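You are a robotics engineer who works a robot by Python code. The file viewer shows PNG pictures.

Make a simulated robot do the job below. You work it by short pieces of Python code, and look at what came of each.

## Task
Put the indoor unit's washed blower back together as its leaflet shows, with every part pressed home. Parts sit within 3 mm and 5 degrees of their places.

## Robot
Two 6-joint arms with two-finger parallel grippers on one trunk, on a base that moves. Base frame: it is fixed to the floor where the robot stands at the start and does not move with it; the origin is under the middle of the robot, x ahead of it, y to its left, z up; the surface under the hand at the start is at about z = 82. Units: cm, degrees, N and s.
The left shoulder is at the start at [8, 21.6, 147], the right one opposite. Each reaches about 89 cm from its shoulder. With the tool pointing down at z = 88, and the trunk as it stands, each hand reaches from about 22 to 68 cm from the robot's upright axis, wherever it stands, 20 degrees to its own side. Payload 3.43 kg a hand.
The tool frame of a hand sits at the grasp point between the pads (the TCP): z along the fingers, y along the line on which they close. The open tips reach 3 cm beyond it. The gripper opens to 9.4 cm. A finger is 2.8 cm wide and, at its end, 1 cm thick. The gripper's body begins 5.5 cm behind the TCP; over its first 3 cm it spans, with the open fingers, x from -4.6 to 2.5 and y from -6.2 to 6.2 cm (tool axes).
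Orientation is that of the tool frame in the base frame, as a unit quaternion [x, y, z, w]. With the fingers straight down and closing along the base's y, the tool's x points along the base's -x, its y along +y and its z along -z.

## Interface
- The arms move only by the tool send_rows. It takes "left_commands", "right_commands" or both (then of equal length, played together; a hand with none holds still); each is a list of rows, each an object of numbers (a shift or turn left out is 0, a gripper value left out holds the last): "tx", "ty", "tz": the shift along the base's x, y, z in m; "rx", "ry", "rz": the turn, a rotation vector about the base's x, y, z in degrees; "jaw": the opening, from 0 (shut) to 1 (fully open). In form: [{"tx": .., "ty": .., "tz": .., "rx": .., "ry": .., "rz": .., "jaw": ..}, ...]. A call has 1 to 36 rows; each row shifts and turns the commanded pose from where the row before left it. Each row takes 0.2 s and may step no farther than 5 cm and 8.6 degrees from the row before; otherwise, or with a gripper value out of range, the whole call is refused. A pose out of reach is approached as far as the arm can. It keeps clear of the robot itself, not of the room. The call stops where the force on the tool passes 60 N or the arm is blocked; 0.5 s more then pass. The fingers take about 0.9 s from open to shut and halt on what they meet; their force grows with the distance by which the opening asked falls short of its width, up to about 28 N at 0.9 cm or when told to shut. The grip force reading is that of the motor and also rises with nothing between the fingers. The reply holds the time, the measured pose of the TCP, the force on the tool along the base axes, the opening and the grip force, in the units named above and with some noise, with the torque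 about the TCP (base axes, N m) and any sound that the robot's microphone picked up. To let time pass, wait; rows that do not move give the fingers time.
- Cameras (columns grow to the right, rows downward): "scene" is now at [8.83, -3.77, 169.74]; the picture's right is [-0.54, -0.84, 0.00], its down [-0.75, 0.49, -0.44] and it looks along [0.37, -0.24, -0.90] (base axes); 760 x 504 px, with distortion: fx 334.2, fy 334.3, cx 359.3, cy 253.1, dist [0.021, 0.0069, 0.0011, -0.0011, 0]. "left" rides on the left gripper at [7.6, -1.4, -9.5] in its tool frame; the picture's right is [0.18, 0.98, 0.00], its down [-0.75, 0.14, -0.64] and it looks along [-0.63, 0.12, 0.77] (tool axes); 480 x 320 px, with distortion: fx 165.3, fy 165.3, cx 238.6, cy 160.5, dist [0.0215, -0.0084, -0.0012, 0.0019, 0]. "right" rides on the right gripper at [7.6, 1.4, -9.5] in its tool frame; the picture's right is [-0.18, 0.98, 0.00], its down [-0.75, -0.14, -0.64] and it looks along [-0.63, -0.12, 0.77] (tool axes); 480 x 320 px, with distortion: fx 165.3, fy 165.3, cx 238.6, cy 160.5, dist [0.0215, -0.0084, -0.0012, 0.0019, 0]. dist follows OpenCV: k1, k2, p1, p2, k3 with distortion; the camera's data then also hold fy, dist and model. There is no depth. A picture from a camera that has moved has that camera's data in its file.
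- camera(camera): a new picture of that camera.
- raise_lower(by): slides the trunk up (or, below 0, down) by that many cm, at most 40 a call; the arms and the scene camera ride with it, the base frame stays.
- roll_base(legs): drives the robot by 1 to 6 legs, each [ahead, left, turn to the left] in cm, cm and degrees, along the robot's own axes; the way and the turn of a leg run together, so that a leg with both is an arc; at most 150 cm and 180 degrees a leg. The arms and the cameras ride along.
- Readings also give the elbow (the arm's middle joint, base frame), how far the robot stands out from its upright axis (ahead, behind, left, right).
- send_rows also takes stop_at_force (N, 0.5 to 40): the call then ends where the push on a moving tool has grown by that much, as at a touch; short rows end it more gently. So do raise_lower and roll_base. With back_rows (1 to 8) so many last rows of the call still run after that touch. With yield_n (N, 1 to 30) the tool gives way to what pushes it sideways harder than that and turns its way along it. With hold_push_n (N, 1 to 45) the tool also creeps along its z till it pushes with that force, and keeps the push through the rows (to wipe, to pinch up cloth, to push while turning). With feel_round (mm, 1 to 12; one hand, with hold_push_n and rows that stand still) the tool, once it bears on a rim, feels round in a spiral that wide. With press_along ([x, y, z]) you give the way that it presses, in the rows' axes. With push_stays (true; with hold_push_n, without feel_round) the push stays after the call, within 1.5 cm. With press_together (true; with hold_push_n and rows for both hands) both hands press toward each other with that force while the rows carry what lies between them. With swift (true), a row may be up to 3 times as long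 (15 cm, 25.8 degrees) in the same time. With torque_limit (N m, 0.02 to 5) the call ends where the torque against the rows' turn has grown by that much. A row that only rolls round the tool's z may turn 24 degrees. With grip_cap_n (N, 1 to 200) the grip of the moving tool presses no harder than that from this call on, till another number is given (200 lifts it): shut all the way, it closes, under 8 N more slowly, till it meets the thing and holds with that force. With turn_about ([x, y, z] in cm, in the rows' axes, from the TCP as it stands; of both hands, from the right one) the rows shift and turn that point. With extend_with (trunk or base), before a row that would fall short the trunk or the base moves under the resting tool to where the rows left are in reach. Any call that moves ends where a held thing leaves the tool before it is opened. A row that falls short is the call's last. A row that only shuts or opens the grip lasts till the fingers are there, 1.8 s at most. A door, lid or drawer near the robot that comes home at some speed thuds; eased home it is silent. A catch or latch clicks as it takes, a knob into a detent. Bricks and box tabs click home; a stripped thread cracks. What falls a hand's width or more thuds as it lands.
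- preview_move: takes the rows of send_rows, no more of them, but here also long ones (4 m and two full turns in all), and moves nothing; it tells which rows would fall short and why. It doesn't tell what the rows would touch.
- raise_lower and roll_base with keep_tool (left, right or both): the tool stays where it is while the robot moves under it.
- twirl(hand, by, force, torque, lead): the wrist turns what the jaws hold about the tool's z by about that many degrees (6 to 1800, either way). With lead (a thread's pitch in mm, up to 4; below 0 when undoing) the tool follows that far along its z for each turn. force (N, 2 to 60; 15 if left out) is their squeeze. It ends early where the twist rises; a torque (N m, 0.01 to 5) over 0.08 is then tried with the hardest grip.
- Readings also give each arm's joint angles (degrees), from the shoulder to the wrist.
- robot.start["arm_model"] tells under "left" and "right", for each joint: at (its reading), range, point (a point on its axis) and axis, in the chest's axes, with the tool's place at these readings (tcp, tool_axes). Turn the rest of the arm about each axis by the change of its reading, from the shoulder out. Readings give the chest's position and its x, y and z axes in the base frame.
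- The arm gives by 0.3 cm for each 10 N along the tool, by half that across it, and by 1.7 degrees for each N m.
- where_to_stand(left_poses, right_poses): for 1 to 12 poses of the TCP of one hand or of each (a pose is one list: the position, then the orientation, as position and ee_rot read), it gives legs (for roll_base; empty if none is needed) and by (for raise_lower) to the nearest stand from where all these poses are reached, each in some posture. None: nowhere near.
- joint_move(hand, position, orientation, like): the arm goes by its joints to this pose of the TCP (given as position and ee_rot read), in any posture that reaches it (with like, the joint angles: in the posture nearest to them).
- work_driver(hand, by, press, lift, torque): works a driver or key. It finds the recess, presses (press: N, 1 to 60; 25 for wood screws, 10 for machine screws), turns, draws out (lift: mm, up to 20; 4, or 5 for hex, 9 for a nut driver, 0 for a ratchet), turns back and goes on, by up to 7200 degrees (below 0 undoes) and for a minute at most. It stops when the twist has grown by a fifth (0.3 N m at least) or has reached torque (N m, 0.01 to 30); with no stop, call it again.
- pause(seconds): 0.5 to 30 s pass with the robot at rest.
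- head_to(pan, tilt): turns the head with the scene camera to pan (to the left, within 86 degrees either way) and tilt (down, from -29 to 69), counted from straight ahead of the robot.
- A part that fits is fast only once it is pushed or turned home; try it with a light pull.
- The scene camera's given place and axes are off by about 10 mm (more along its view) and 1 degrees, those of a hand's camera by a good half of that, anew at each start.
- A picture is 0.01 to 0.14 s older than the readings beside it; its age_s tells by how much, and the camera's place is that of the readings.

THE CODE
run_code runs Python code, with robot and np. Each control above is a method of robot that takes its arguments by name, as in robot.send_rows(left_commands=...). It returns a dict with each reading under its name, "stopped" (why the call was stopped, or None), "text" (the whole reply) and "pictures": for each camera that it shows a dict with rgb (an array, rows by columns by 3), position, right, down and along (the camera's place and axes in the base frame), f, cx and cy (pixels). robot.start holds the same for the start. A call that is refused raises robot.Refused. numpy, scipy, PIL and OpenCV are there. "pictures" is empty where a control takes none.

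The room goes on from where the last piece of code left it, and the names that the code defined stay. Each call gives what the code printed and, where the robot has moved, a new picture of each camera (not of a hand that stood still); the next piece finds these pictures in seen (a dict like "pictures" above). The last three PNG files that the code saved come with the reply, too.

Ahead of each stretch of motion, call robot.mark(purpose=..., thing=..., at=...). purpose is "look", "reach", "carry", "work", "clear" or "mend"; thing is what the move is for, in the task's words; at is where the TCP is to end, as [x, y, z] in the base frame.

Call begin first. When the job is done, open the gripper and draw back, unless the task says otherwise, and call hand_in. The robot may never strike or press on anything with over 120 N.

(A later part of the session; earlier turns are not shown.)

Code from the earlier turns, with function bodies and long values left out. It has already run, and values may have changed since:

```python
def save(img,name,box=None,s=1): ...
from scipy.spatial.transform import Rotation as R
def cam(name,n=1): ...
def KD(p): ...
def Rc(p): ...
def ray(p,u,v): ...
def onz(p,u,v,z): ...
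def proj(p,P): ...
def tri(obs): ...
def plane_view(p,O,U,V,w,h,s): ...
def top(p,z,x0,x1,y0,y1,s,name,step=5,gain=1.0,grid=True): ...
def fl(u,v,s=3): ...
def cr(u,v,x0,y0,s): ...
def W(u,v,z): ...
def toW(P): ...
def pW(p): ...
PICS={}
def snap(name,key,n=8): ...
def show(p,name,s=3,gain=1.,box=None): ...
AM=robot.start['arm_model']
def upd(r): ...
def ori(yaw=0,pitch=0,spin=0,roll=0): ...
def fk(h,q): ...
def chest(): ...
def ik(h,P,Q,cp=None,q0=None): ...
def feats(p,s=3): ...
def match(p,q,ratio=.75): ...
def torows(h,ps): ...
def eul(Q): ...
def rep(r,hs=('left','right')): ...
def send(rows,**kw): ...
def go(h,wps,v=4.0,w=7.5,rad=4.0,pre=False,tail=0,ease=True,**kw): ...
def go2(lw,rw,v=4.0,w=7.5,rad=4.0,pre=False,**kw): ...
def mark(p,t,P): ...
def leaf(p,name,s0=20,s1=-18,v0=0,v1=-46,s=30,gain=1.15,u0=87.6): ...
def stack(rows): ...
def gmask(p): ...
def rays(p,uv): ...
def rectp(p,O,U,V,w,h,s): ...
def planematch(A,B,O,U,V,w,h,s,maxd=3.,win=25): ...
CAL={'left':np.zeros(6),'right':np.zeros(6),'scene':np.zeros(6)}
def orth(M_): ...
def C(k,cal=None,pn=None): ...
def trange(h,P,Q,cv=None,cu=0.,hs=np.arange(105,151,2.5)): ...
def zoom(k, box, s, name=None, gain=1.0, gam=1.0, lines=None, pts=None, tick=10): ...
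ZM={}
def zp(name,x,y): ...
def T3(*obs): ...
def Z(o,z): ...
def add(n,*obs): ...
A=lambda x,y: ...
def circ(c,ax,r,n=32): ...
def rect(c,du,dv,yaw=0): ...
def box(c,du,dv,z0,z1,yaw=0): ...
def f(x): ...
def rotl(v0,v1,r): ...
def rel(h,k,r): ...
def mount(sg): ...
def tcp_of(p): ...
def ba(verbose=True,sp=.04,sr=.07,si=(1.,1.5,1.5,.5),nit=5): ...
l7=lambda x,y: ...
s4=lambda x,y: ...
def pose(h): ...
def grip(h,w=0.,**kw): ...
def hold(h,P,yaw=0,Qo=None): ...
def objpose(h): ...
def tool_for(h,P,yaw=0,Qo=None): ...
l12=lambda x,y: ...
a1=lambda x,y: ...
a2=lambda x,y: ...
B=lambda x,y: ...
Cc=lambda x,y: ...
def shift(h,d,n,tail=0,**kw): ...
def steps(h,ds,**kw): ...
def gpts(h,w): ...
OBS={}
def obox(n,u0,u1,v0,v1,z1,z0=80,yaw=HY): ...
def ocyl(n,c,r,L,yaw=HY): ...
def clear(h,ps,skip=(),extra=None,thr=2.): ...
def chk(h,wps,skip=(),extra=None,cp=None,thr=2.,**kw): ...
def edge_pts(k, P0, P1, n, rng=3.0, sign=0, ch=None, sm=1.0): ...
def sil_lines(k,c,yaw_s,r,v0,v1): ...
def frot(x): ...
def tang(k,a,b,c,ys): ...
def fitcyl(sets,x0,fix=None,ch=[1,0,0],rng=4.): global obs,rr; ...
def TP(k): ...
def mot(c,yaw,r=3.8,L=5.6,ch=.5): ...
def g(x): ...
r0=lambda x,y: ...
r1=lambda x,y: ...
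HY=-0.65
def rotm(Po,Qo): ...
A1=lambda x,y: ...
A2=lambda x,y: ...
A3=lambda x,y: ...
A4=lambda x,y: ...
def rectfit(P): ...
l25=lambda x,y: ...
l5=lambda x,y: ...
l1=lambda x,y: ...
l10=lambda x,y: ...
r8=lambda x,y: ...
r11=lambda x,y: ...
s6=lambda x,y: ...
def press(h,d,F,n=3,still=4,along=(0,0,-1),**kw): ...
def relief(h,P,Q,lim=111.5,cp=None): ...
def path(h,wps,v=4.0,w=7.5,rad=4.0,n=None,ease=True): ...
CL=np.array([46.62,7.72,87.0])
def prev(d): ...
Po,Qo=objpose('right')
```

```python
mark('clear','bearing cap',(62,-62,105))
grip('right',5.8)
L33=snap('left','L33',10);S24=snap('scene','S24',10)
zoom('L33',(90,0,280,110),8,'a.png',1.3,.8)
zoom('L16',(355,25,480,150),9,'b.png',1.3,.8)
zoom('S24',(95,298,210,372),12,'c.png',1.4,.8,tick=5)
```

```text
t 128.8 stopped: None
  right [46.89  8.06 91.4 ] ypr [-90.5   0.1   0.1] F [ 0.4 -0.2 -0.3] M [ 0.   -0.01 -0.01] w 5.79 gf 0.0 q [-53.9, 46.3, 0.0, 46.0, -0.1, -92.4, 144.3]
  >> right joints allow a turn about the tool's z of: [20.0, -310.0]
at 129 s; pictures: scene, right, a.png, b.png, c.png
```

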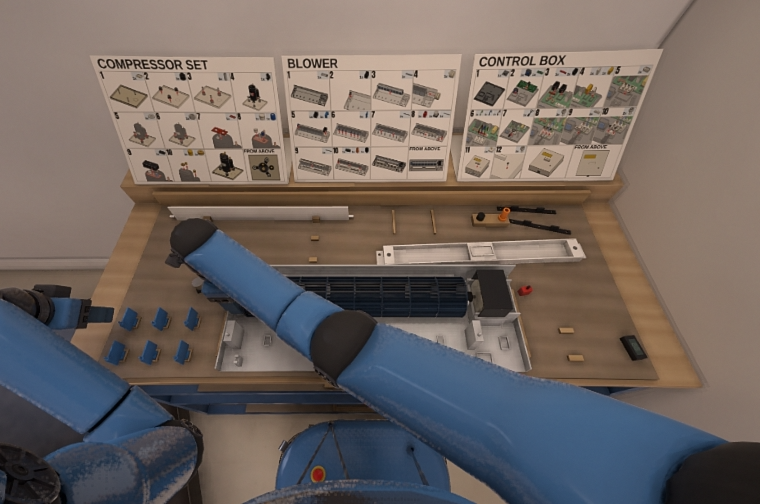

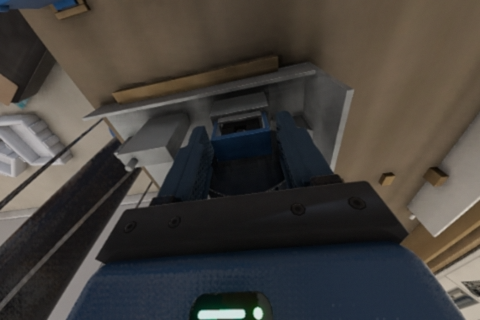

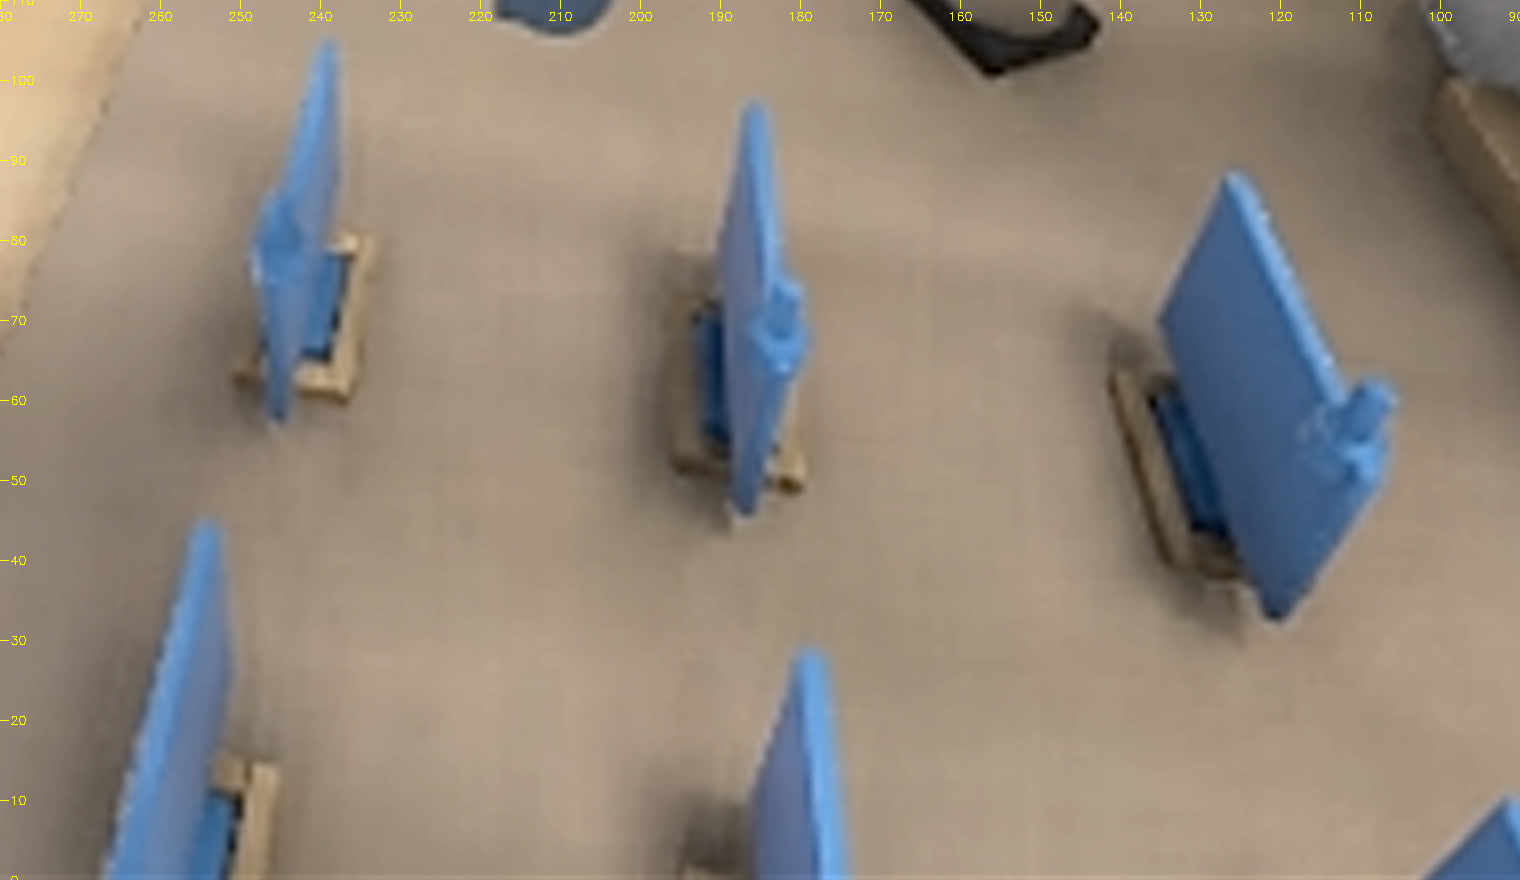

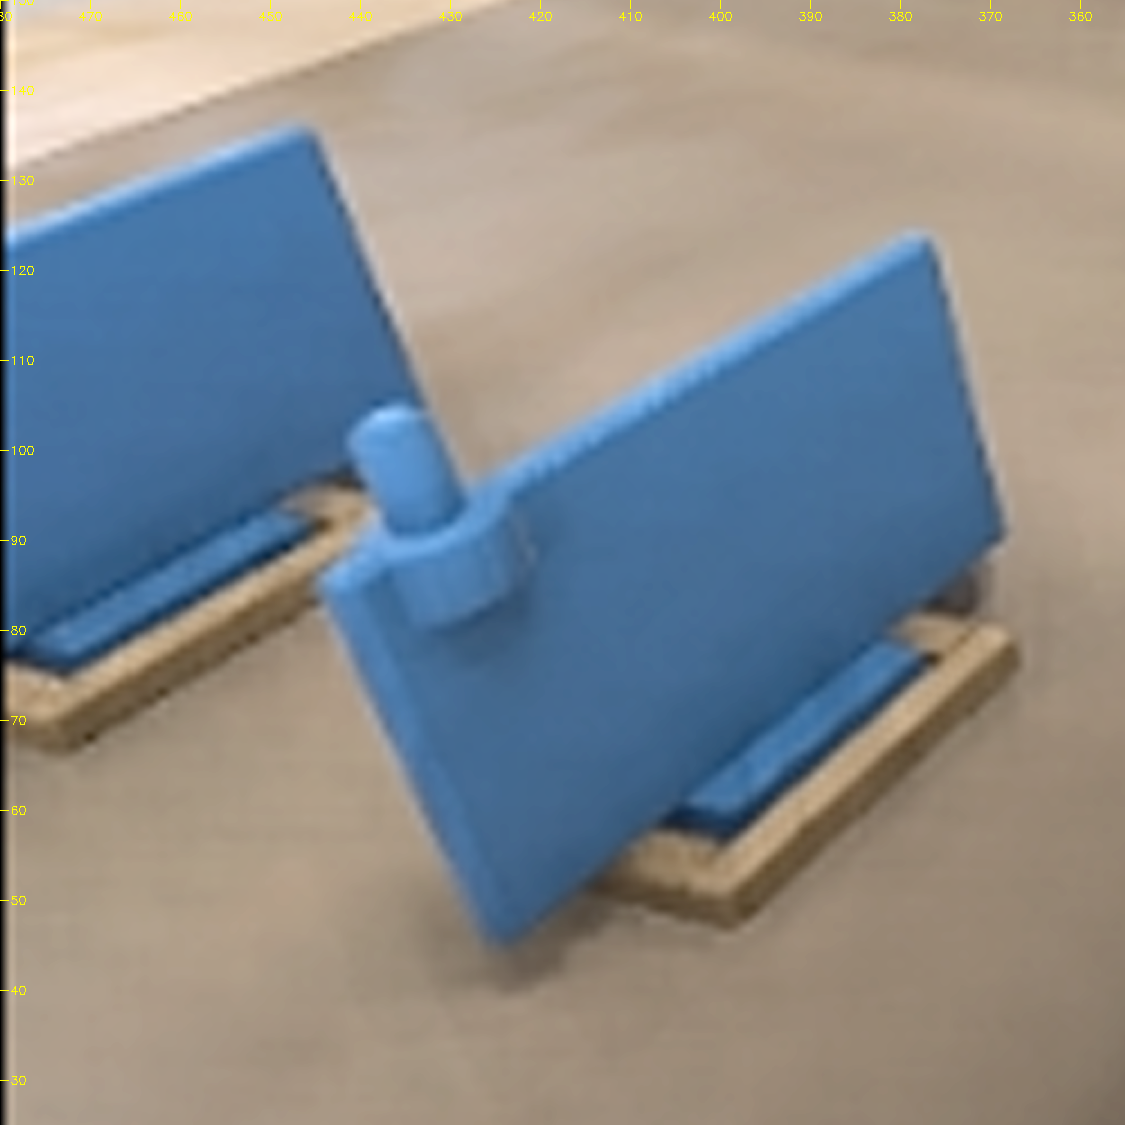

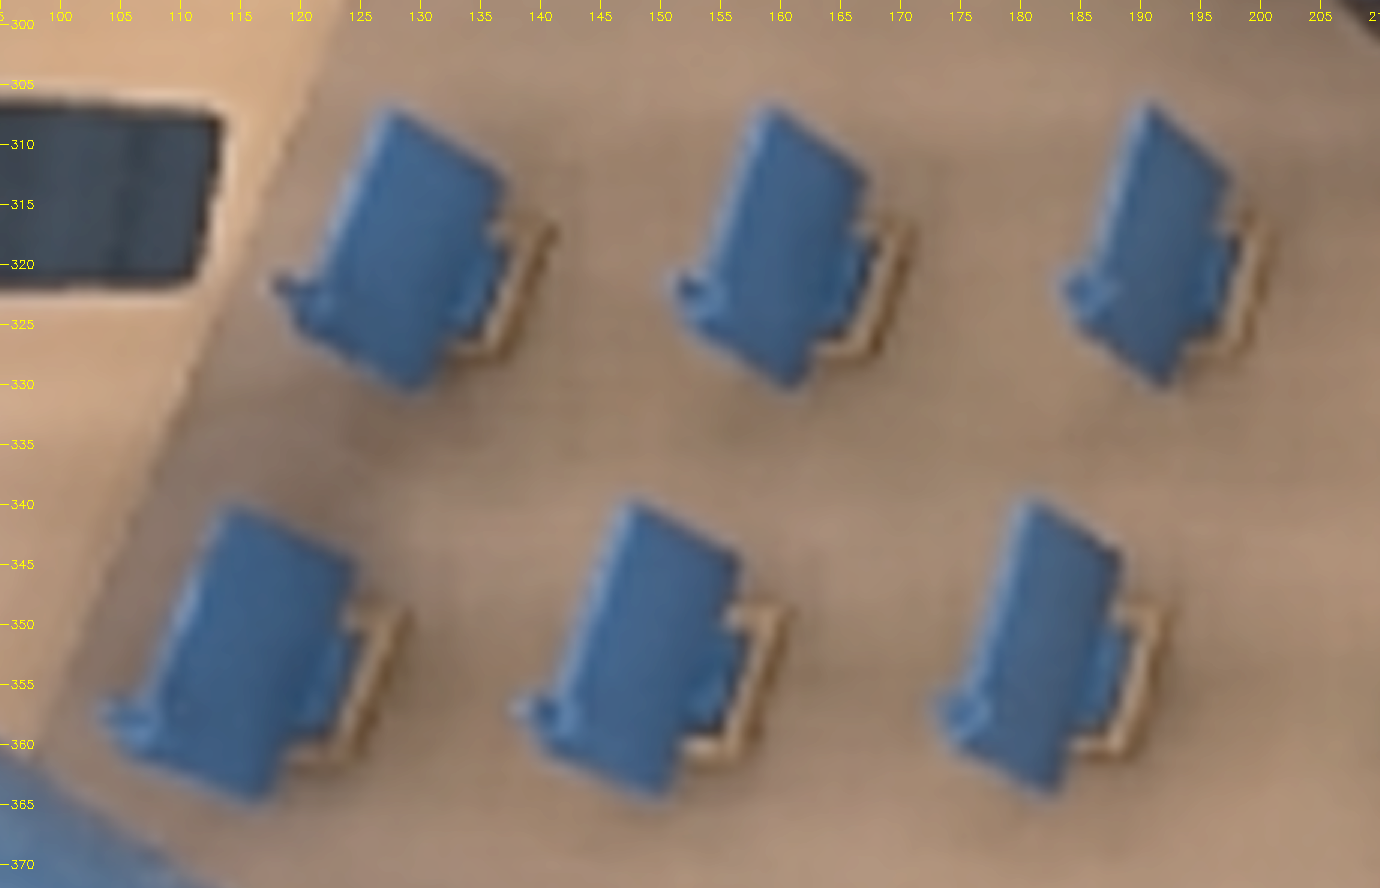

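```python
print([ (o[0] if isinstance(o,(list,tuple)) else o) for o in OBS] if isinstance(OBS,list) else OBS.keys())
print(pose('left'),pose('right'),chest())
```

```text
dict_keys(['table', 'back', 'postL', 'pegL', 'postR', 'pegR', 'wallL', 'wallR', 'bearing', 'mwF', 'mwB', 'fork', 'riser', 'pan', 'vanes', 'louver', 'stepper', 'rotor', 'hub', 'motor', 'cover'])
(array([39.1668127 , 32.27002101, 98.64177648]), Rotation.from_matrix(array([[-0.94363303,  0.00185883,  0.33098828],
                            [ 0.02708331,  0.99706467,  0.07161382],
                            [-0.3298836 ,  0.07654143, -0.9409135 ]]))) (array([46.88824857,  8.06017194, 91.40298854]), Rotation.from_matrix(array([[ 0.00878865,  0.99995952,  0.00192893],
                            [ 0.99995926, -0.00878464, -0.00207686],
                            [-0.00205983,  0.00194711, -0.99999598]]))) (array([  2.87088726, -19.21235296, 136.57      ]), array([[ 0.99995644,  0.00450667,  0.00015898],
       [-0.00450667,  0.99995644,  0.00023393],
       [-0.0002    , -0.0002    ,  1.        ]]))
at 129 s; pictures: none, as the robot has not moved
```

```python
print(list(PICS.keys()))
print(CAL)
show(PICS['S24'],'a.png',2); show(PICS['L33'],'b.png',3)
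```

```text
['S0', 'L0', 'R0', 'S1', 'L1', 'R1', 'L2', 'L3', 'L4', 'S2', 'L5', 'R2', 'L6', 'R3', 'S3', 'L7', 'R4', 'S4', 'Tleft', 'Tright', 'L8', 'L9', 'S5', 'R5', 'L10', 'L11', 'S6', 'L12', 'S7', 'L13', 'L14', 'L15', 'L16', 'L17', 'L18', 'L19', 'S8', 'L20', 'L21', 'L22', 'L23', 'S9', 'TL23', 'L24', 'R6', 'S10', 'R7', 'S11', 'R8', 'S12', 'R9', 'S13', 'L25', 'R10', 'R11', 'S14', 'R12', 'S15', 'R13', 'S16', 'R14', 'S17', 'R15', 'S18', 'R16', 'S19', 'R17', 'R18', 'S20', 'L26', 'S21', 'R19', 'L27', 'L28', 'S22', 'R20', 'L29', 'L30', 'L31', 'L32', 'R21', 'R22', 'L33', 'S23', 'R23', 'R24', 'R25', 'S24']
{'left': array([-0.55276315,  0.61920089,  0.24979683, -0.3131422 ,  0.09998036, -0.36346811,  0.84784431, -0.67560023,  0.11614252,  0.03760073]), 'right': array([-0.13455872,  0.25520034, -0.05580518, -0.33572452, -0.22832445,  0.27490564,  0.44312612,  0.55386201,  0.21347213, -0.0445754 ]), 'scene': array([ 0.26884891, -0.62612338,  1.93903645, -0.58323951, -0.347559  ,  0.34098906,  0.6076061 ,  0.48758046, -0.39146346,  0.1042666 ])}
at 129 s; pictures: a.png, b.png
```

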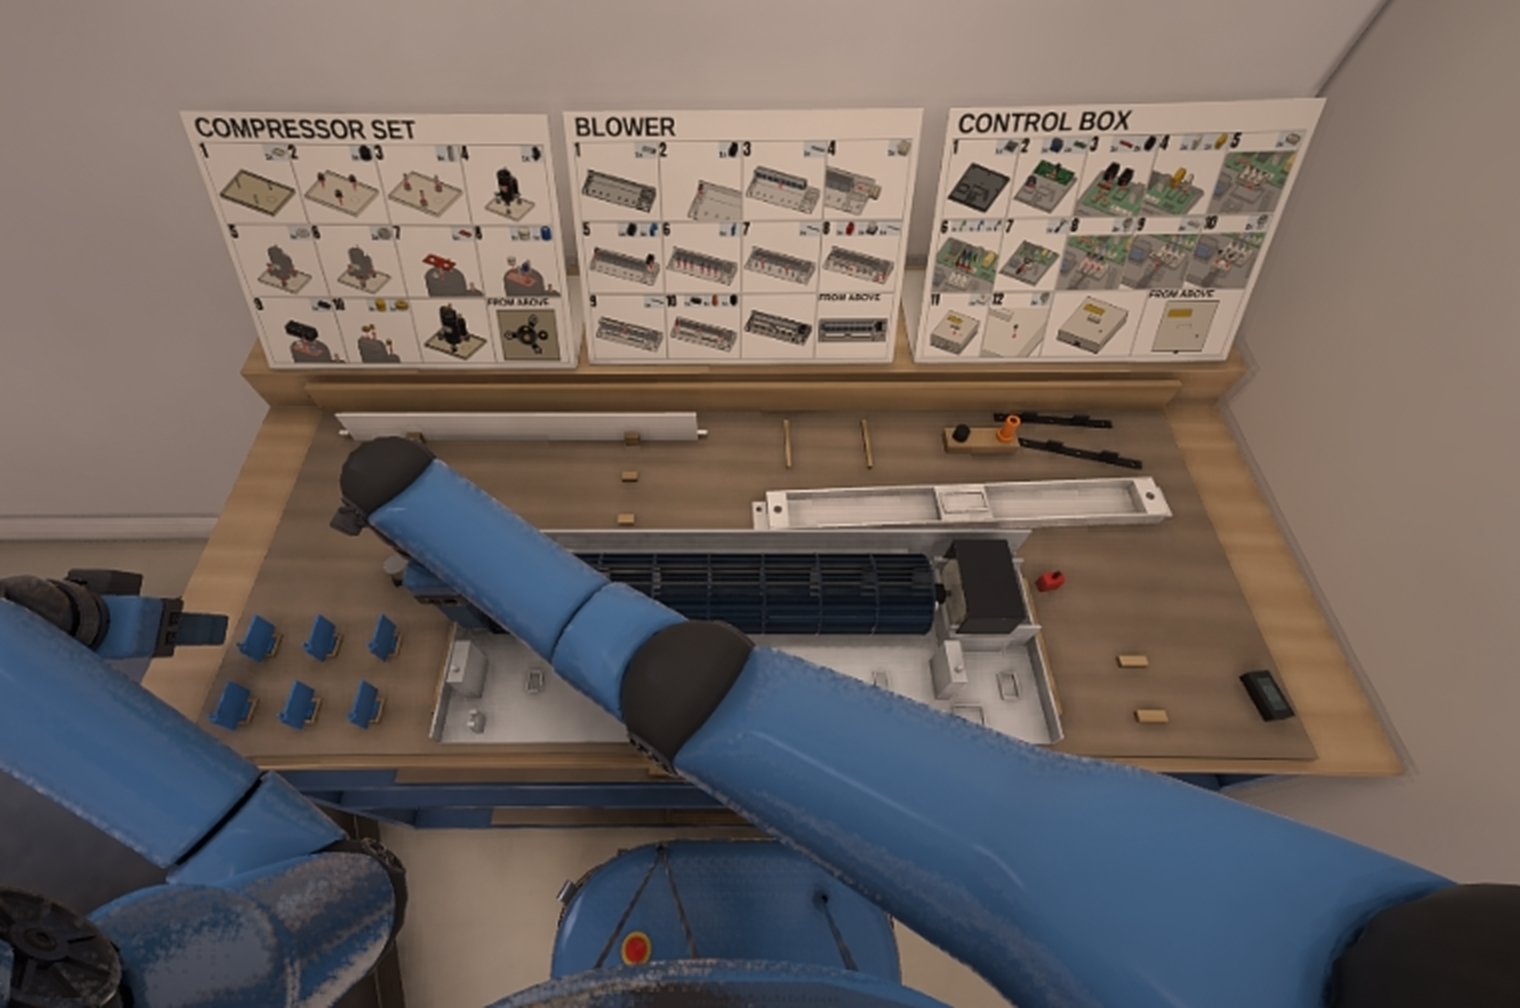

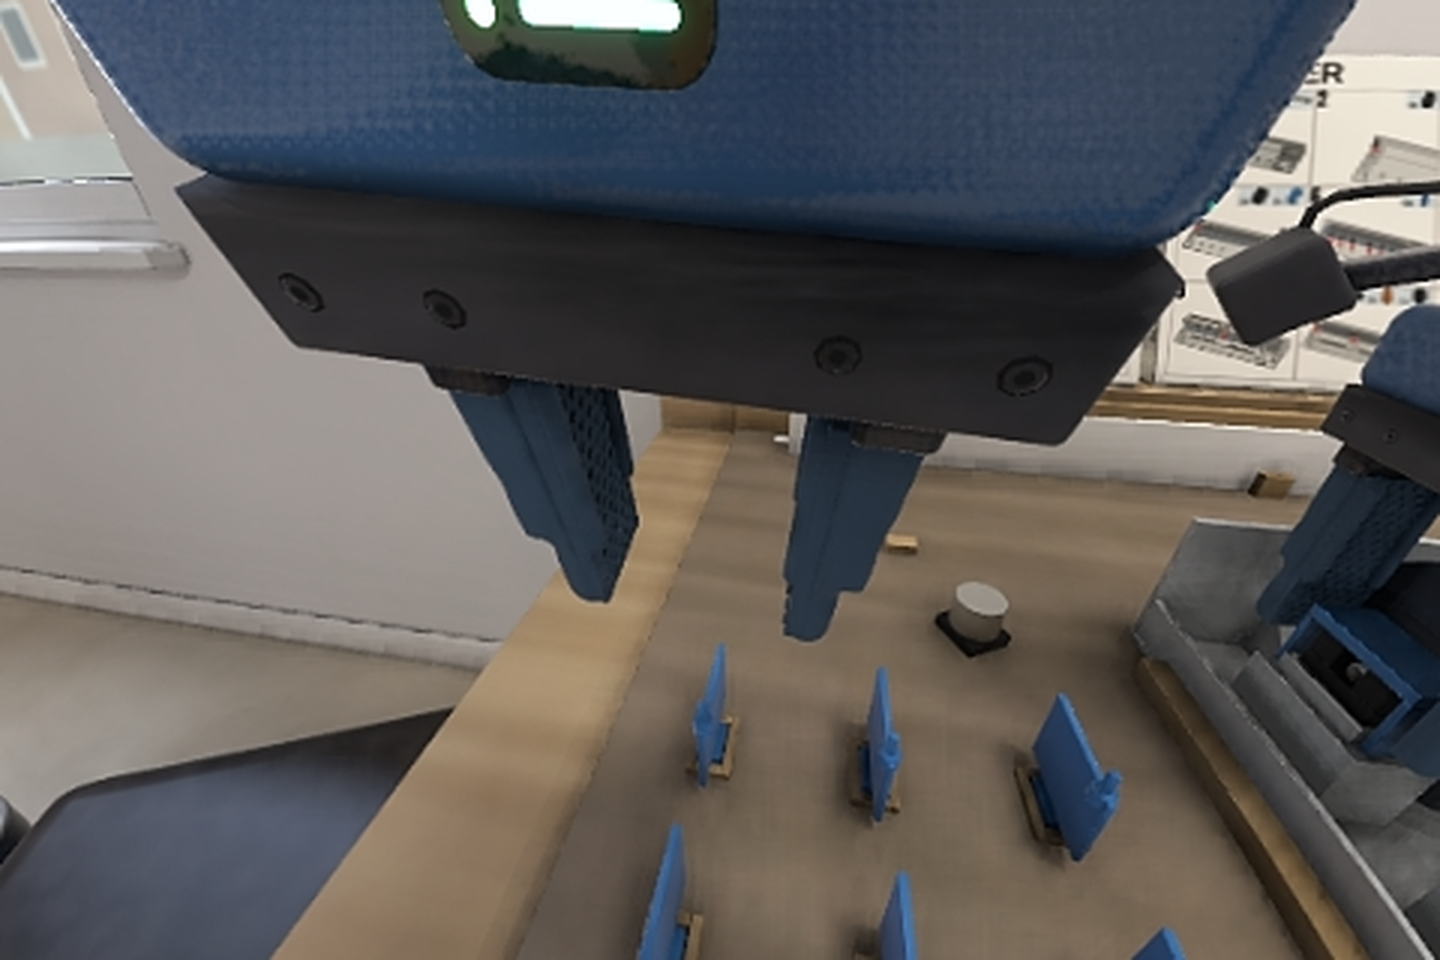

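```python
A=lambda x,y:zp('a.png',x,y);B_=lambda x,y:zp('b.png',x,y);C_=lambda x,y:zp('c.png',x,y)
print(ZM['a.png'],ZM['b.png'],ZM['c.png'])
print('far-top far row')
print(T3(A(328,42),C_(390,107)));print(T3(A(755,101),C_(768,104)));print(T3(A(1234,173),C_(1147,101),B_(922,234)))
print('near-bottom far row')
print(T3(A(278,428),C_(412,393)));print(T3(A(745,516),C_(790,391)));print(T3(A(1276,620),C_(1163,389),B_(500,948)))
print('far-top near row')
print(T3(A(207,520),C_(232,505)));print(T3(A(810,648),C_(631,499)));print(T3(A(1507,800),C_(1029,496)))
print('pin',T3(A(1375,393),B_(388,425)))
Pp,_=T3(A(1375,393),B_(388,425))
print(Z(A(277,203),Pp[2]),Z(A(787,289),Pp[2]))
for zz in(84.5,85,85.5): print(zz,[Z(C_(*o),zz) for o in[(412,393),(790,391),(1163,389),(258,806),(656,799),(1048,796)]])
print(PICS['L16']['position'],PICS['L33']['position'],PICS['S24']['position'])
```

```text
('L33', 90, 0, 280, 110, 8, True) ('L16', 355, 25, 480, 150, 9, True) ('S24', 95, 298, 210, 372, 12, False)
far-top far row
(array([45.12, 33.08, 87.36]), [[-0.0, -0.0], [-0.0, -0.0]])
(array([45.02, 26.06, 87.46]), [[-0.0, -0.1], [-0.0, -0.1]])
(array([44.94, 19.05, 87.45]), [[-0.1, -0.2], [-0.2, 0.1], [-0.6, 0.2]])
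near-bottom far row
(array([40.69, 33.08, 83.95]), [[0.0, 0.6], [0.1, 0.3]])
(array([40.65, 26.1 , 83.91]), [[0.0, 0.2], [0.0, 0.1]])
(array([40.57, 19.08, 83.85]), [[0.1, -0.4], [0.3, 0.1], [-0.1, 1.3]])
far-top near row
(array([37.65, 33.19, 87.3 ]), [[-0.0, -0.3], [-0.0, -0.1]])
(array([37.53, 26.13, 87.46]), [[0.0, 0.1], [0.0, 0.0]])
(array([37.44, 19.16, 87.43]), [[0.1, 0.3], [0.0, 0.1]])
pin (array([41.11, 19.11, 88.32]), [[-0.0, -0.3], [-0.3, 0.4]])
[41.32 33.1  88.32] [41.25 26.1  88.32]
84.5 [array([40.56, 32.73, 84.5 ]), array([40.46, 25.75, 84.5 ]), array([40.37, 18.81, 84.5 ]), array([33.09, 32.72, 84.5 ]), array([33.05, 25.81, 84.5 ]), array([32.95, 18.91, 84.5 ])]
85 [array([40.39, 32.38, 85.  ]), array([40.29, 25.45, 85.  ]), array([40.2 , 18.55, 85.  ]), array([32.97, 32.37, 85.  ]), array([32.93, 25.5 , 85.  ]), array([32.84, 18.66, 85.  ])]
85.5 [array([40.22, 32.03, 85.5 ]), array([40.12, 25.14, 85.5 ]), array([40.04, 18.3 , 85.5 ]), array([32.85, 32.02, 85.5 ]), array([32.81, 25.2 , 85.5 ]), array([32.72, 18.4 , 85.5 ])]
[33.75559137  6.4697644  96.02      ] [ 28.83593913  30.3916356  104.94      ] [ 13.59430227 -19.28425901 160.16      ]
at 129 s; pictures: none, as the robot has not moved
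```

```python
def vane_lines(c,yaw=HY,z0=83.9):
    Rm=R.from_euler('z',yaw,degrees=True); c=np.array([c[0],c[1],z0])
    L=[c+Rm.apply([[-2.2,s,0],[2.2,s,0],[2.2,s,3.55],[-2.2,s,3.55],[-2.2,s,0]]) for s in(.15,)]
    L+=[c+Rm.apply([[-1.65,0,3.55],[-1.65,0,4.4]])]
    return L
VN=[(42.88,33.08),(42.82,26.08),(42.75,19.07),(35.4,33.17),(35.32,26.15),(35.25,19.15)]
L=sum([vane_lines(c) for c in VN],[])
zoom('L16',(355,25,480,150),9,'a.png',gain=1.3,lines=L)
zoom('L33',(90,10,200,100),13,'b.png',gain=1.3)
leaf('L3' if False else C('L3'),'c.png',s0=8,s1=-6,v0=-10,v1=-40,s=50)
```

```text
at 129 s; pictures: a.png, b.png, c.png
```

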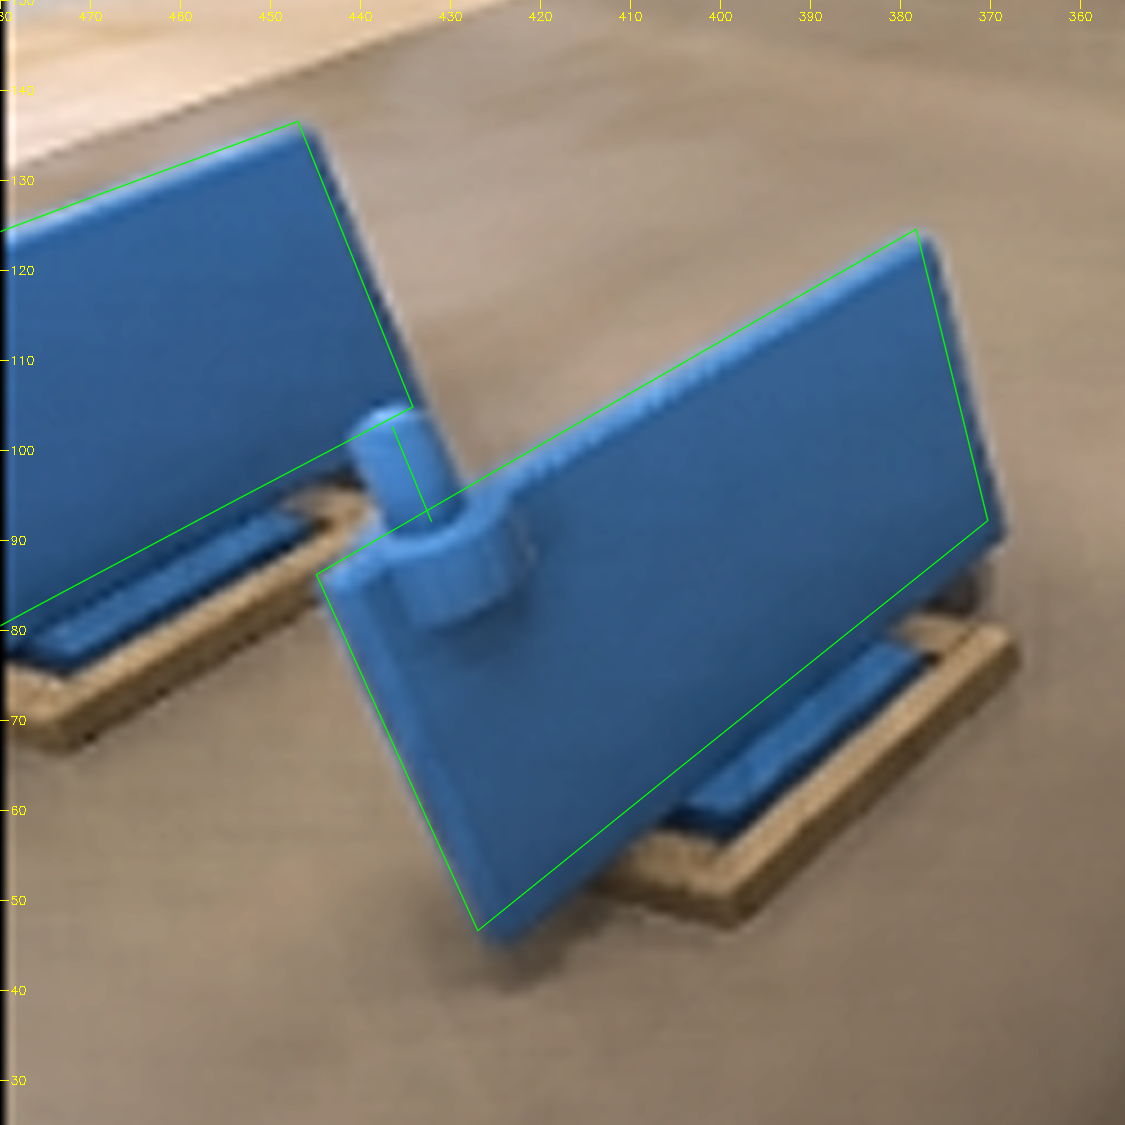

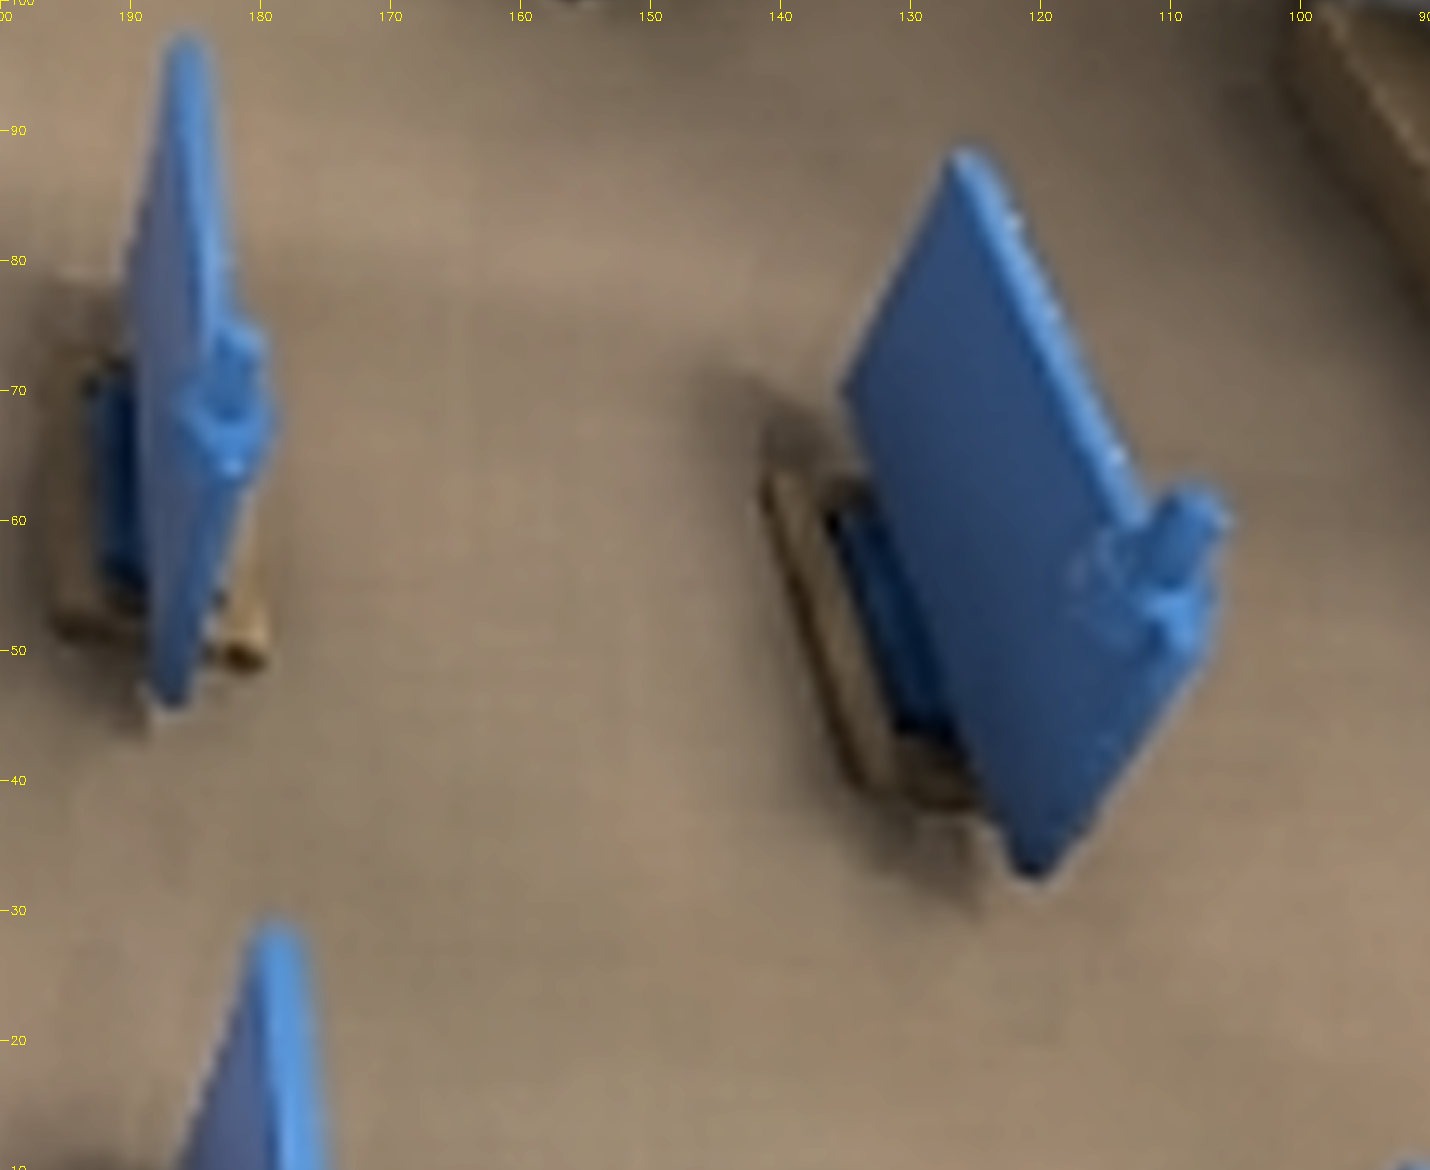

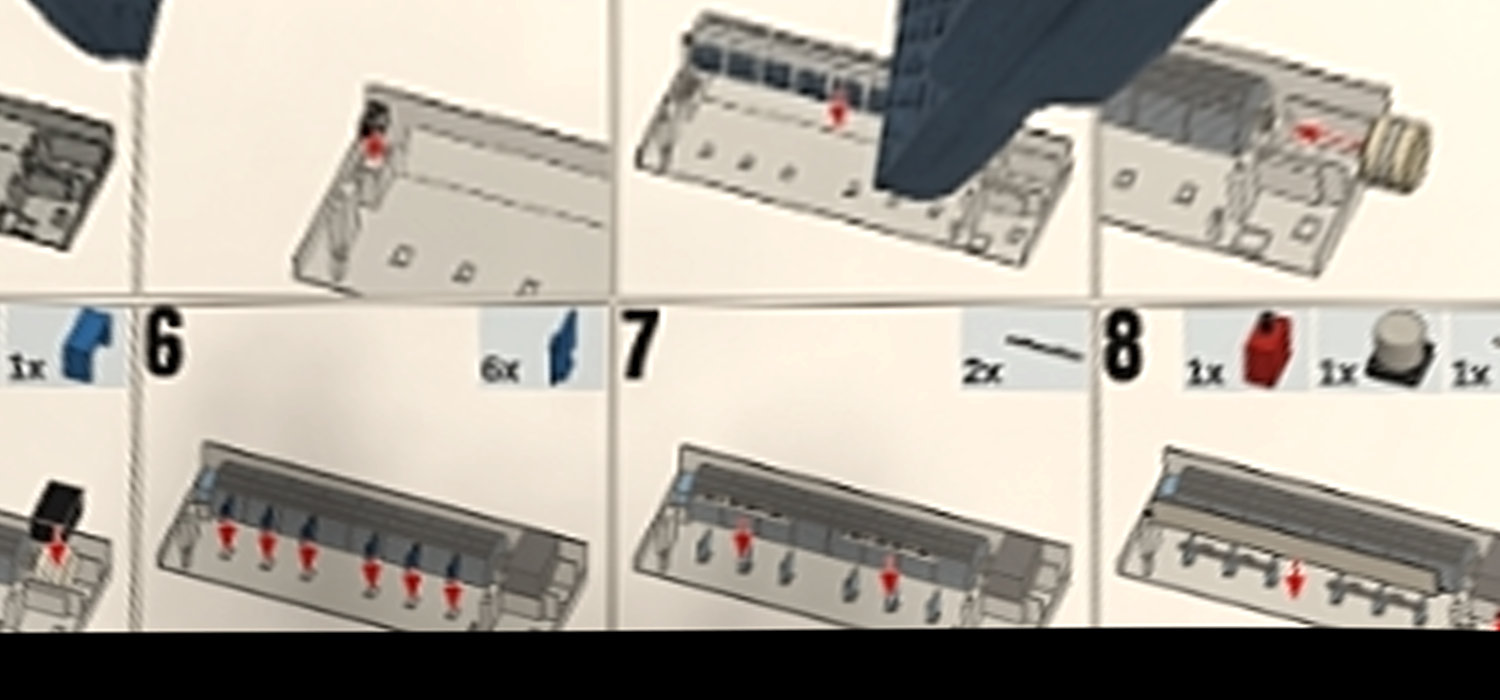

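```python
SK=[(38.05,1.6),(37.95,-5.4),(37.9,-12.4),(37.75,-23.4),(37.67,-30.45),(37.6,-37.3)]
c,_=chest()
for tz in (144,146,148):
    cp=[c[0],c[1],tz]; print('trunk',tz)
    for P in [(43.3,33.1,88.3),(43.3,33.1,93),(35.7,19.15,88.3),(35.7,19.15,95),(38,8,97.5),(38.5,1.6,88.6),(38.5,1.6,94),(38.1,-30.45,88.6),(38.05,-37.3,88.6),(38.05,-37.3,93)]:
        q,e,el=ik('left',P,ori(HY),cp); print('  ',P,q,e,el)
print(AM['left']['range'])
```

```text
trunk 144
   (43.3, 33.1, 88.3) [ 43.8  14.6   0.   80.2  -0.  -94.7 -44.2] 0.0 [ 20.1  11.1 109.9]
   (43.3, 33.1, 93) [  43.8   14.9    0.    88.2   -0.  -103.1  -44.2] 0.0 [ 20.3  11.2 109.9]
   (35.7, 19.15, 88.3) [ 34.5  -9.    0.  107.7  -0.  -98.7 -34.8] 0.0 [  9.3   1.2 107.6]
   (35.7, 19.15, 95) [  34.4   -7.5    0.   118.4   -0.  -111.   -34.8] 0.0 [ 10.1   1.7 107.6]
   (38, 8, 97.5) [  12.1  -10.2    0.   125.5   -0.  -115.   -12.5] 0.14 [  8.2   1.8 107.7]
   (38.5, 1.6, 88.6) [ -1.2 -12.7   0.  111.6  -0.  -98.9   0.8] 0.0 [  6.6   2.4 107.8]
   (38.5, 1.6, 94) [  -1.2  -11.6    0.   120.4   -0.  -108.8    0.8] 0.0 [  7.3   2.4 107.8]
   (38.1, -30.45, 88.6) [-50.1  11.1   0.   85.4  -0.  -96.5  49.7] 0.0 [ 17.7  -5.8 109.2]
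   (38.05, -37.3, 88.6) [-55.3  20.4   0.   72.2  -0.  -92.6  55. ] 0.0 [ 20.  -11.  111.3]
   (38.05, -37.3, 93) [ -55.3   20.4    0.    80.1   -0.  -100.5   55. ] 0.0 [ 20.  -11.  111.3]
trunk 146
   (43.3, 33.1, 88.3) [ 43.8  14.8   0.   76.2  -0.  -91.1 -44.2] 0.0 [ 20.2  11.2 111.9]
   (43.3, 33.1, 93) [ 43.8  14.6   0.   84.9  -0.  -99.6 -44.2] 0.0 [ 20.2  11.1 111.9]
   (35.7, 19.15, 88.3) [ 34.5  -9.    0.  104.2  -0.  -95.2 -34.8] 0.0 [  9.3   1.2 109.6]
   (35.7, 19.15, 95) [  34.4   -8.2    0.   115.4   -0.  -107.3  -34.8] 0.0 [  9.7   1.5 109.6]
   (38, 8, 97.5) [  12.1  -10.9    0.   122.5   -0.  -111.6  -12.5] 0.0 [  7.8   1.7 109.7]
   (38.5, 1.6, 88.6) [ -1.2 -12.7   0.  108.   -0.  -95.3   0.8] 0.0 [  6.5   2.4 109.8]
   (38.5, 1.6, 94) [  -1.2  -12.2    0.   117.3   -0.  -105.1    0.8] 0.0 [  6.9   2.4 109.8]
   (38.1, -30.45, 88.6) [-50.1  11.2   0.   81.7  -0.  -92.9  49.7] 0.0 [ 17.7  -5.9 111.2]
   (38.05, -37.3, 88.6) [-55.3  20.8   0.   68.   -0.  -88.8  55. ] 0.0 [ 20.2 -11.2 113.5]
   (38.05, -37.3, 93) [-55.3  20.3   0.   76.7  -0.  -97.   55. ] 0.0 [ 20.  -10.9 113.3]
trunk 148
   (43.3, 33.1, 88.3) [ 43.8  15.3   0.   72.   -0.  -87.3 -44.2] 0.0 [ 20.4  11.4 114. ]
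   (43.3, 33.1, 93) [ 43.8  14.6   0.   81.4  -0.  -96.  -44.2] 0.0 [ 20.1  11.1 113.9]
   (35.7, 19.15, 88.3) [ 34.5  -8.8   0.  100.4  -0.  -91.6 -34.8] 0.0 [  9.4   1.2 111.6]
   (35.7, 19.15, 95) [  34.4   -8.6    0.   112.3   -0.  -103.6  -34.8] 0.0 [  9.4   1.3 111.6]
   (38, 8, 97.5) [  12.1  -11.7    0.   119.5   -0.  -107.9  -12.5] 0.0 [  7.3   1.6 111.8]
   (38.5, 1.6, 88.6) [ -1.2 -12.6   0.  104.3  -0.  -91.7   0.8] 0.0 [  6.7   2.4 111.8]
   (38.5, 1.6, 94) [  -1.2  -12.6    0.   114.    -0.  -101.4    0.8] 0.0 [  6.7   2.4 111.8]
   (38.1, -30.45, 88.6) [-50.1  11.5   0.   77.7  -0.  -89.2  49.7] 0.0 [ 17.9  -6.  113.2]
   (38.05, -37.3, 88.6) [-55.3  21.5   0.   63.3  -0.  -84.8  55. ] 0.0 [ 20.4 -11.5 115.6]
   (38.05, -37.3, 93) [-55.3  20.4   0.   73.   -0.  -93.4  55. ] 0.0 [ 20.  -11.  115.3]
[[-107.0, 107.0], [-66.0, 124.0], [0.0, 0.0], [2.0, 147.0], [-164.0, 164.0], [-115.0, 115.0], [-172.0, 172.0]]
at 129 s; pictures: none, as the robot has not moved
```

```python
mark('clear','blue cap',(46.9,8.06,101.9))
r=robot.raise_lower(by=10.5,keep_tool='left'); upd(r); rep(r); print(chest()[0])
show(pW(r['pictures']['scene']) if False else snap('scene','S25'),'a.png',2)
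```

```text
t 131.1 stopped: None
  left [39.18 32.28 98.6 ] ypr [-1.6 19.2  4.6] F [-0.4  0.1  0.1] M [-0.03  0.03 -0.01] w 4.61 gf 0.2 q [53.5, 1.3, 0.0, 108.3, 13.0, -94.2, -51.3]
  right [ 46.79   8.01 101.87] ypr [-90.5   0.1   0.1] F [0.7 0.5 0.2] M [-0.01  0.04  0.02] w 5.79 gf 0.1 q [-53.9, 46.5, 0.0, 46.0, -0.1, -92.6, 144.3]
[  3.04957278 -19.1884472  146.95      ]
at 131 s; pictures: scene, right, a.png
```

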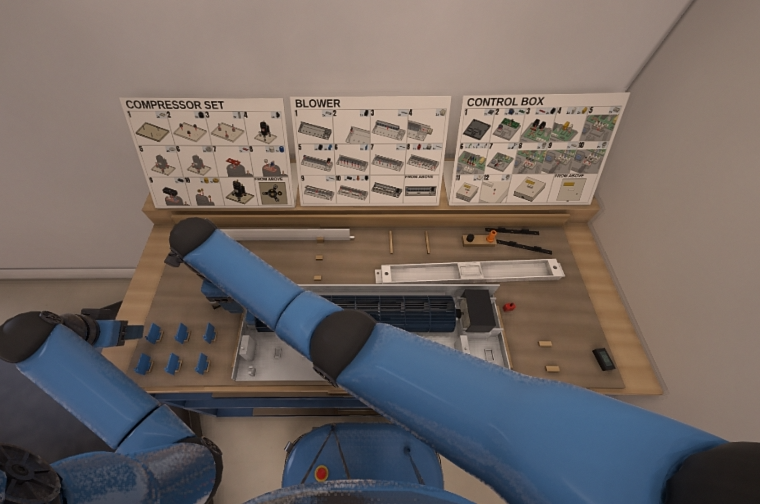

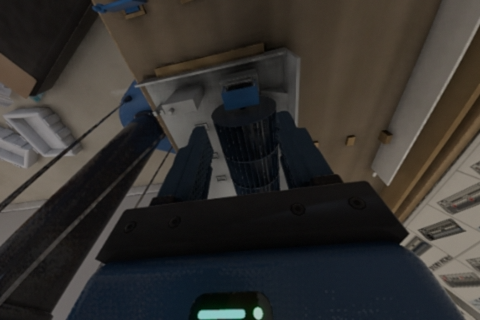

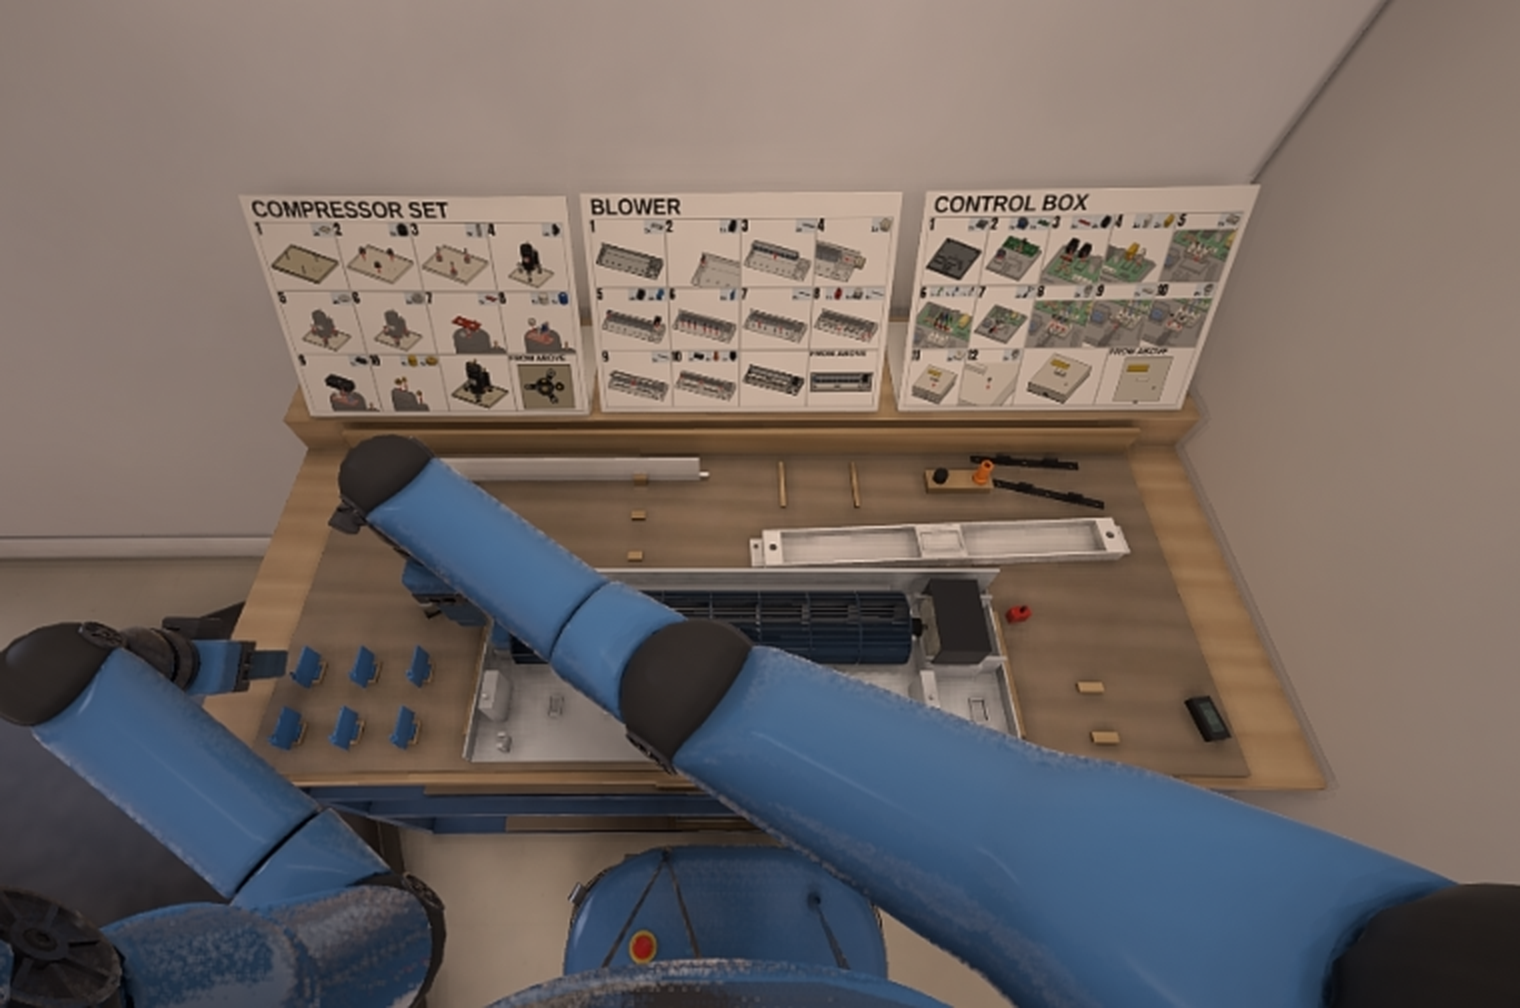

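```python
OBS.pop('vanes',None)
for i,c_ in enumerate(VN): obox('v%d'%i,c_[0]-2.25,c_[0]+2.25,c_[1]-.4,c_[1]+.4,88.3)
GO=.45; GZ=88.3
def vpick(i): return np.array([VN[i][0]+GO,VN[i][1],GZ])
P=vpick(5)
lw=[(P+[0,1,6.5],ori(HY),3.4),(P+[0,0,3.8],ori(HY),3.4)]
rw=[((52,-20,103),ori(-90),5.8),((63,-64,104),ori(-94),5.0)]
chk('left',lw,v=2.5);chk('right',rw,v=4.5)
go2(lw,rw,v=(2.5,4.5),pre=True)
```

```text
left 8 rows; short: [] end q [  34.6   -9.2    0.   109.4   -0.  -100.3  -35. ] clear {'v5': (1.52, 7, 'finger')}
right 18 rows; short: [] end q [  23.8   38.1    0.    65.3    0.  -103.4   70. ] clear {}
18 every row is in reach
at 131 s; pictures: scene
```

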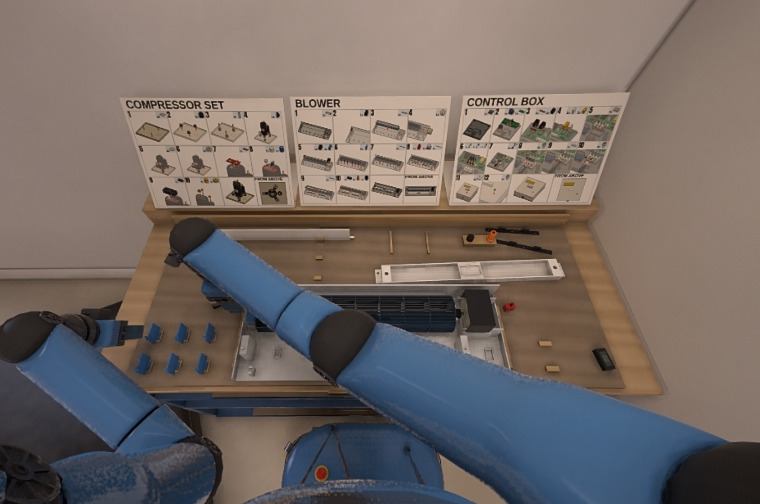

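```python
lw=[(P+[0,.5,6.],ori(HY),3.6),(P,ori(HY),3.6)]
chk('left',lw,v=2.5)
mark('reach','vane',P)
go2(lw,rw,v=(2.5,4.5))
snap('left','L34');snap('right','R26');snap('scene','S26')
L=sum([vane_lines(c) for c in VN],[])
zoom('L34',(150,20,330,170),7,'a.png',gain=1.3,lines=L)
show(PICS['R26'],'b.png',3,gain=1.8)
zoom('S26',(220,320,530,400),5,'c.png',pts=[(a,b,83.9) for a,b in SK])
```

```text
left 9 rows; short: [] end q [ 34.6  -9.2   0.  102.6  -0.  -93.4 -35. ] clear {'v5': (1.14, 7, 'finger')}
t 135.7 stopped: None
  left [35.71 19.06 88.51] ypr [-0.7  0.3  0.4] F [ 0.  -0.1  0.3] M [ 0.    0.   -0.01] w 3.67 gf 0.1 q [34.6, -9.4, 0.0, 103.3, -0.1, -93.3, -34.9]
  right [ 62.88 -63.77 104.11] ypr [-94.1  -0.3  -0.3] F [-0.6  0.8 -0.2] M [-0.01  0.01  0.01] w 5.07 gf 0.1 q [23.6, 38.4, 0.0, 65.0, 0.1, -103.7, 70.4]
  >> left joints allow a turn about the tool's z of: [130.0, -200.0]
  >> right joints allow a turn about the tool's z of: [100.0, -240.0]
at 136 s; pictures: scene, right, left, a.png, b.png, c.png
```

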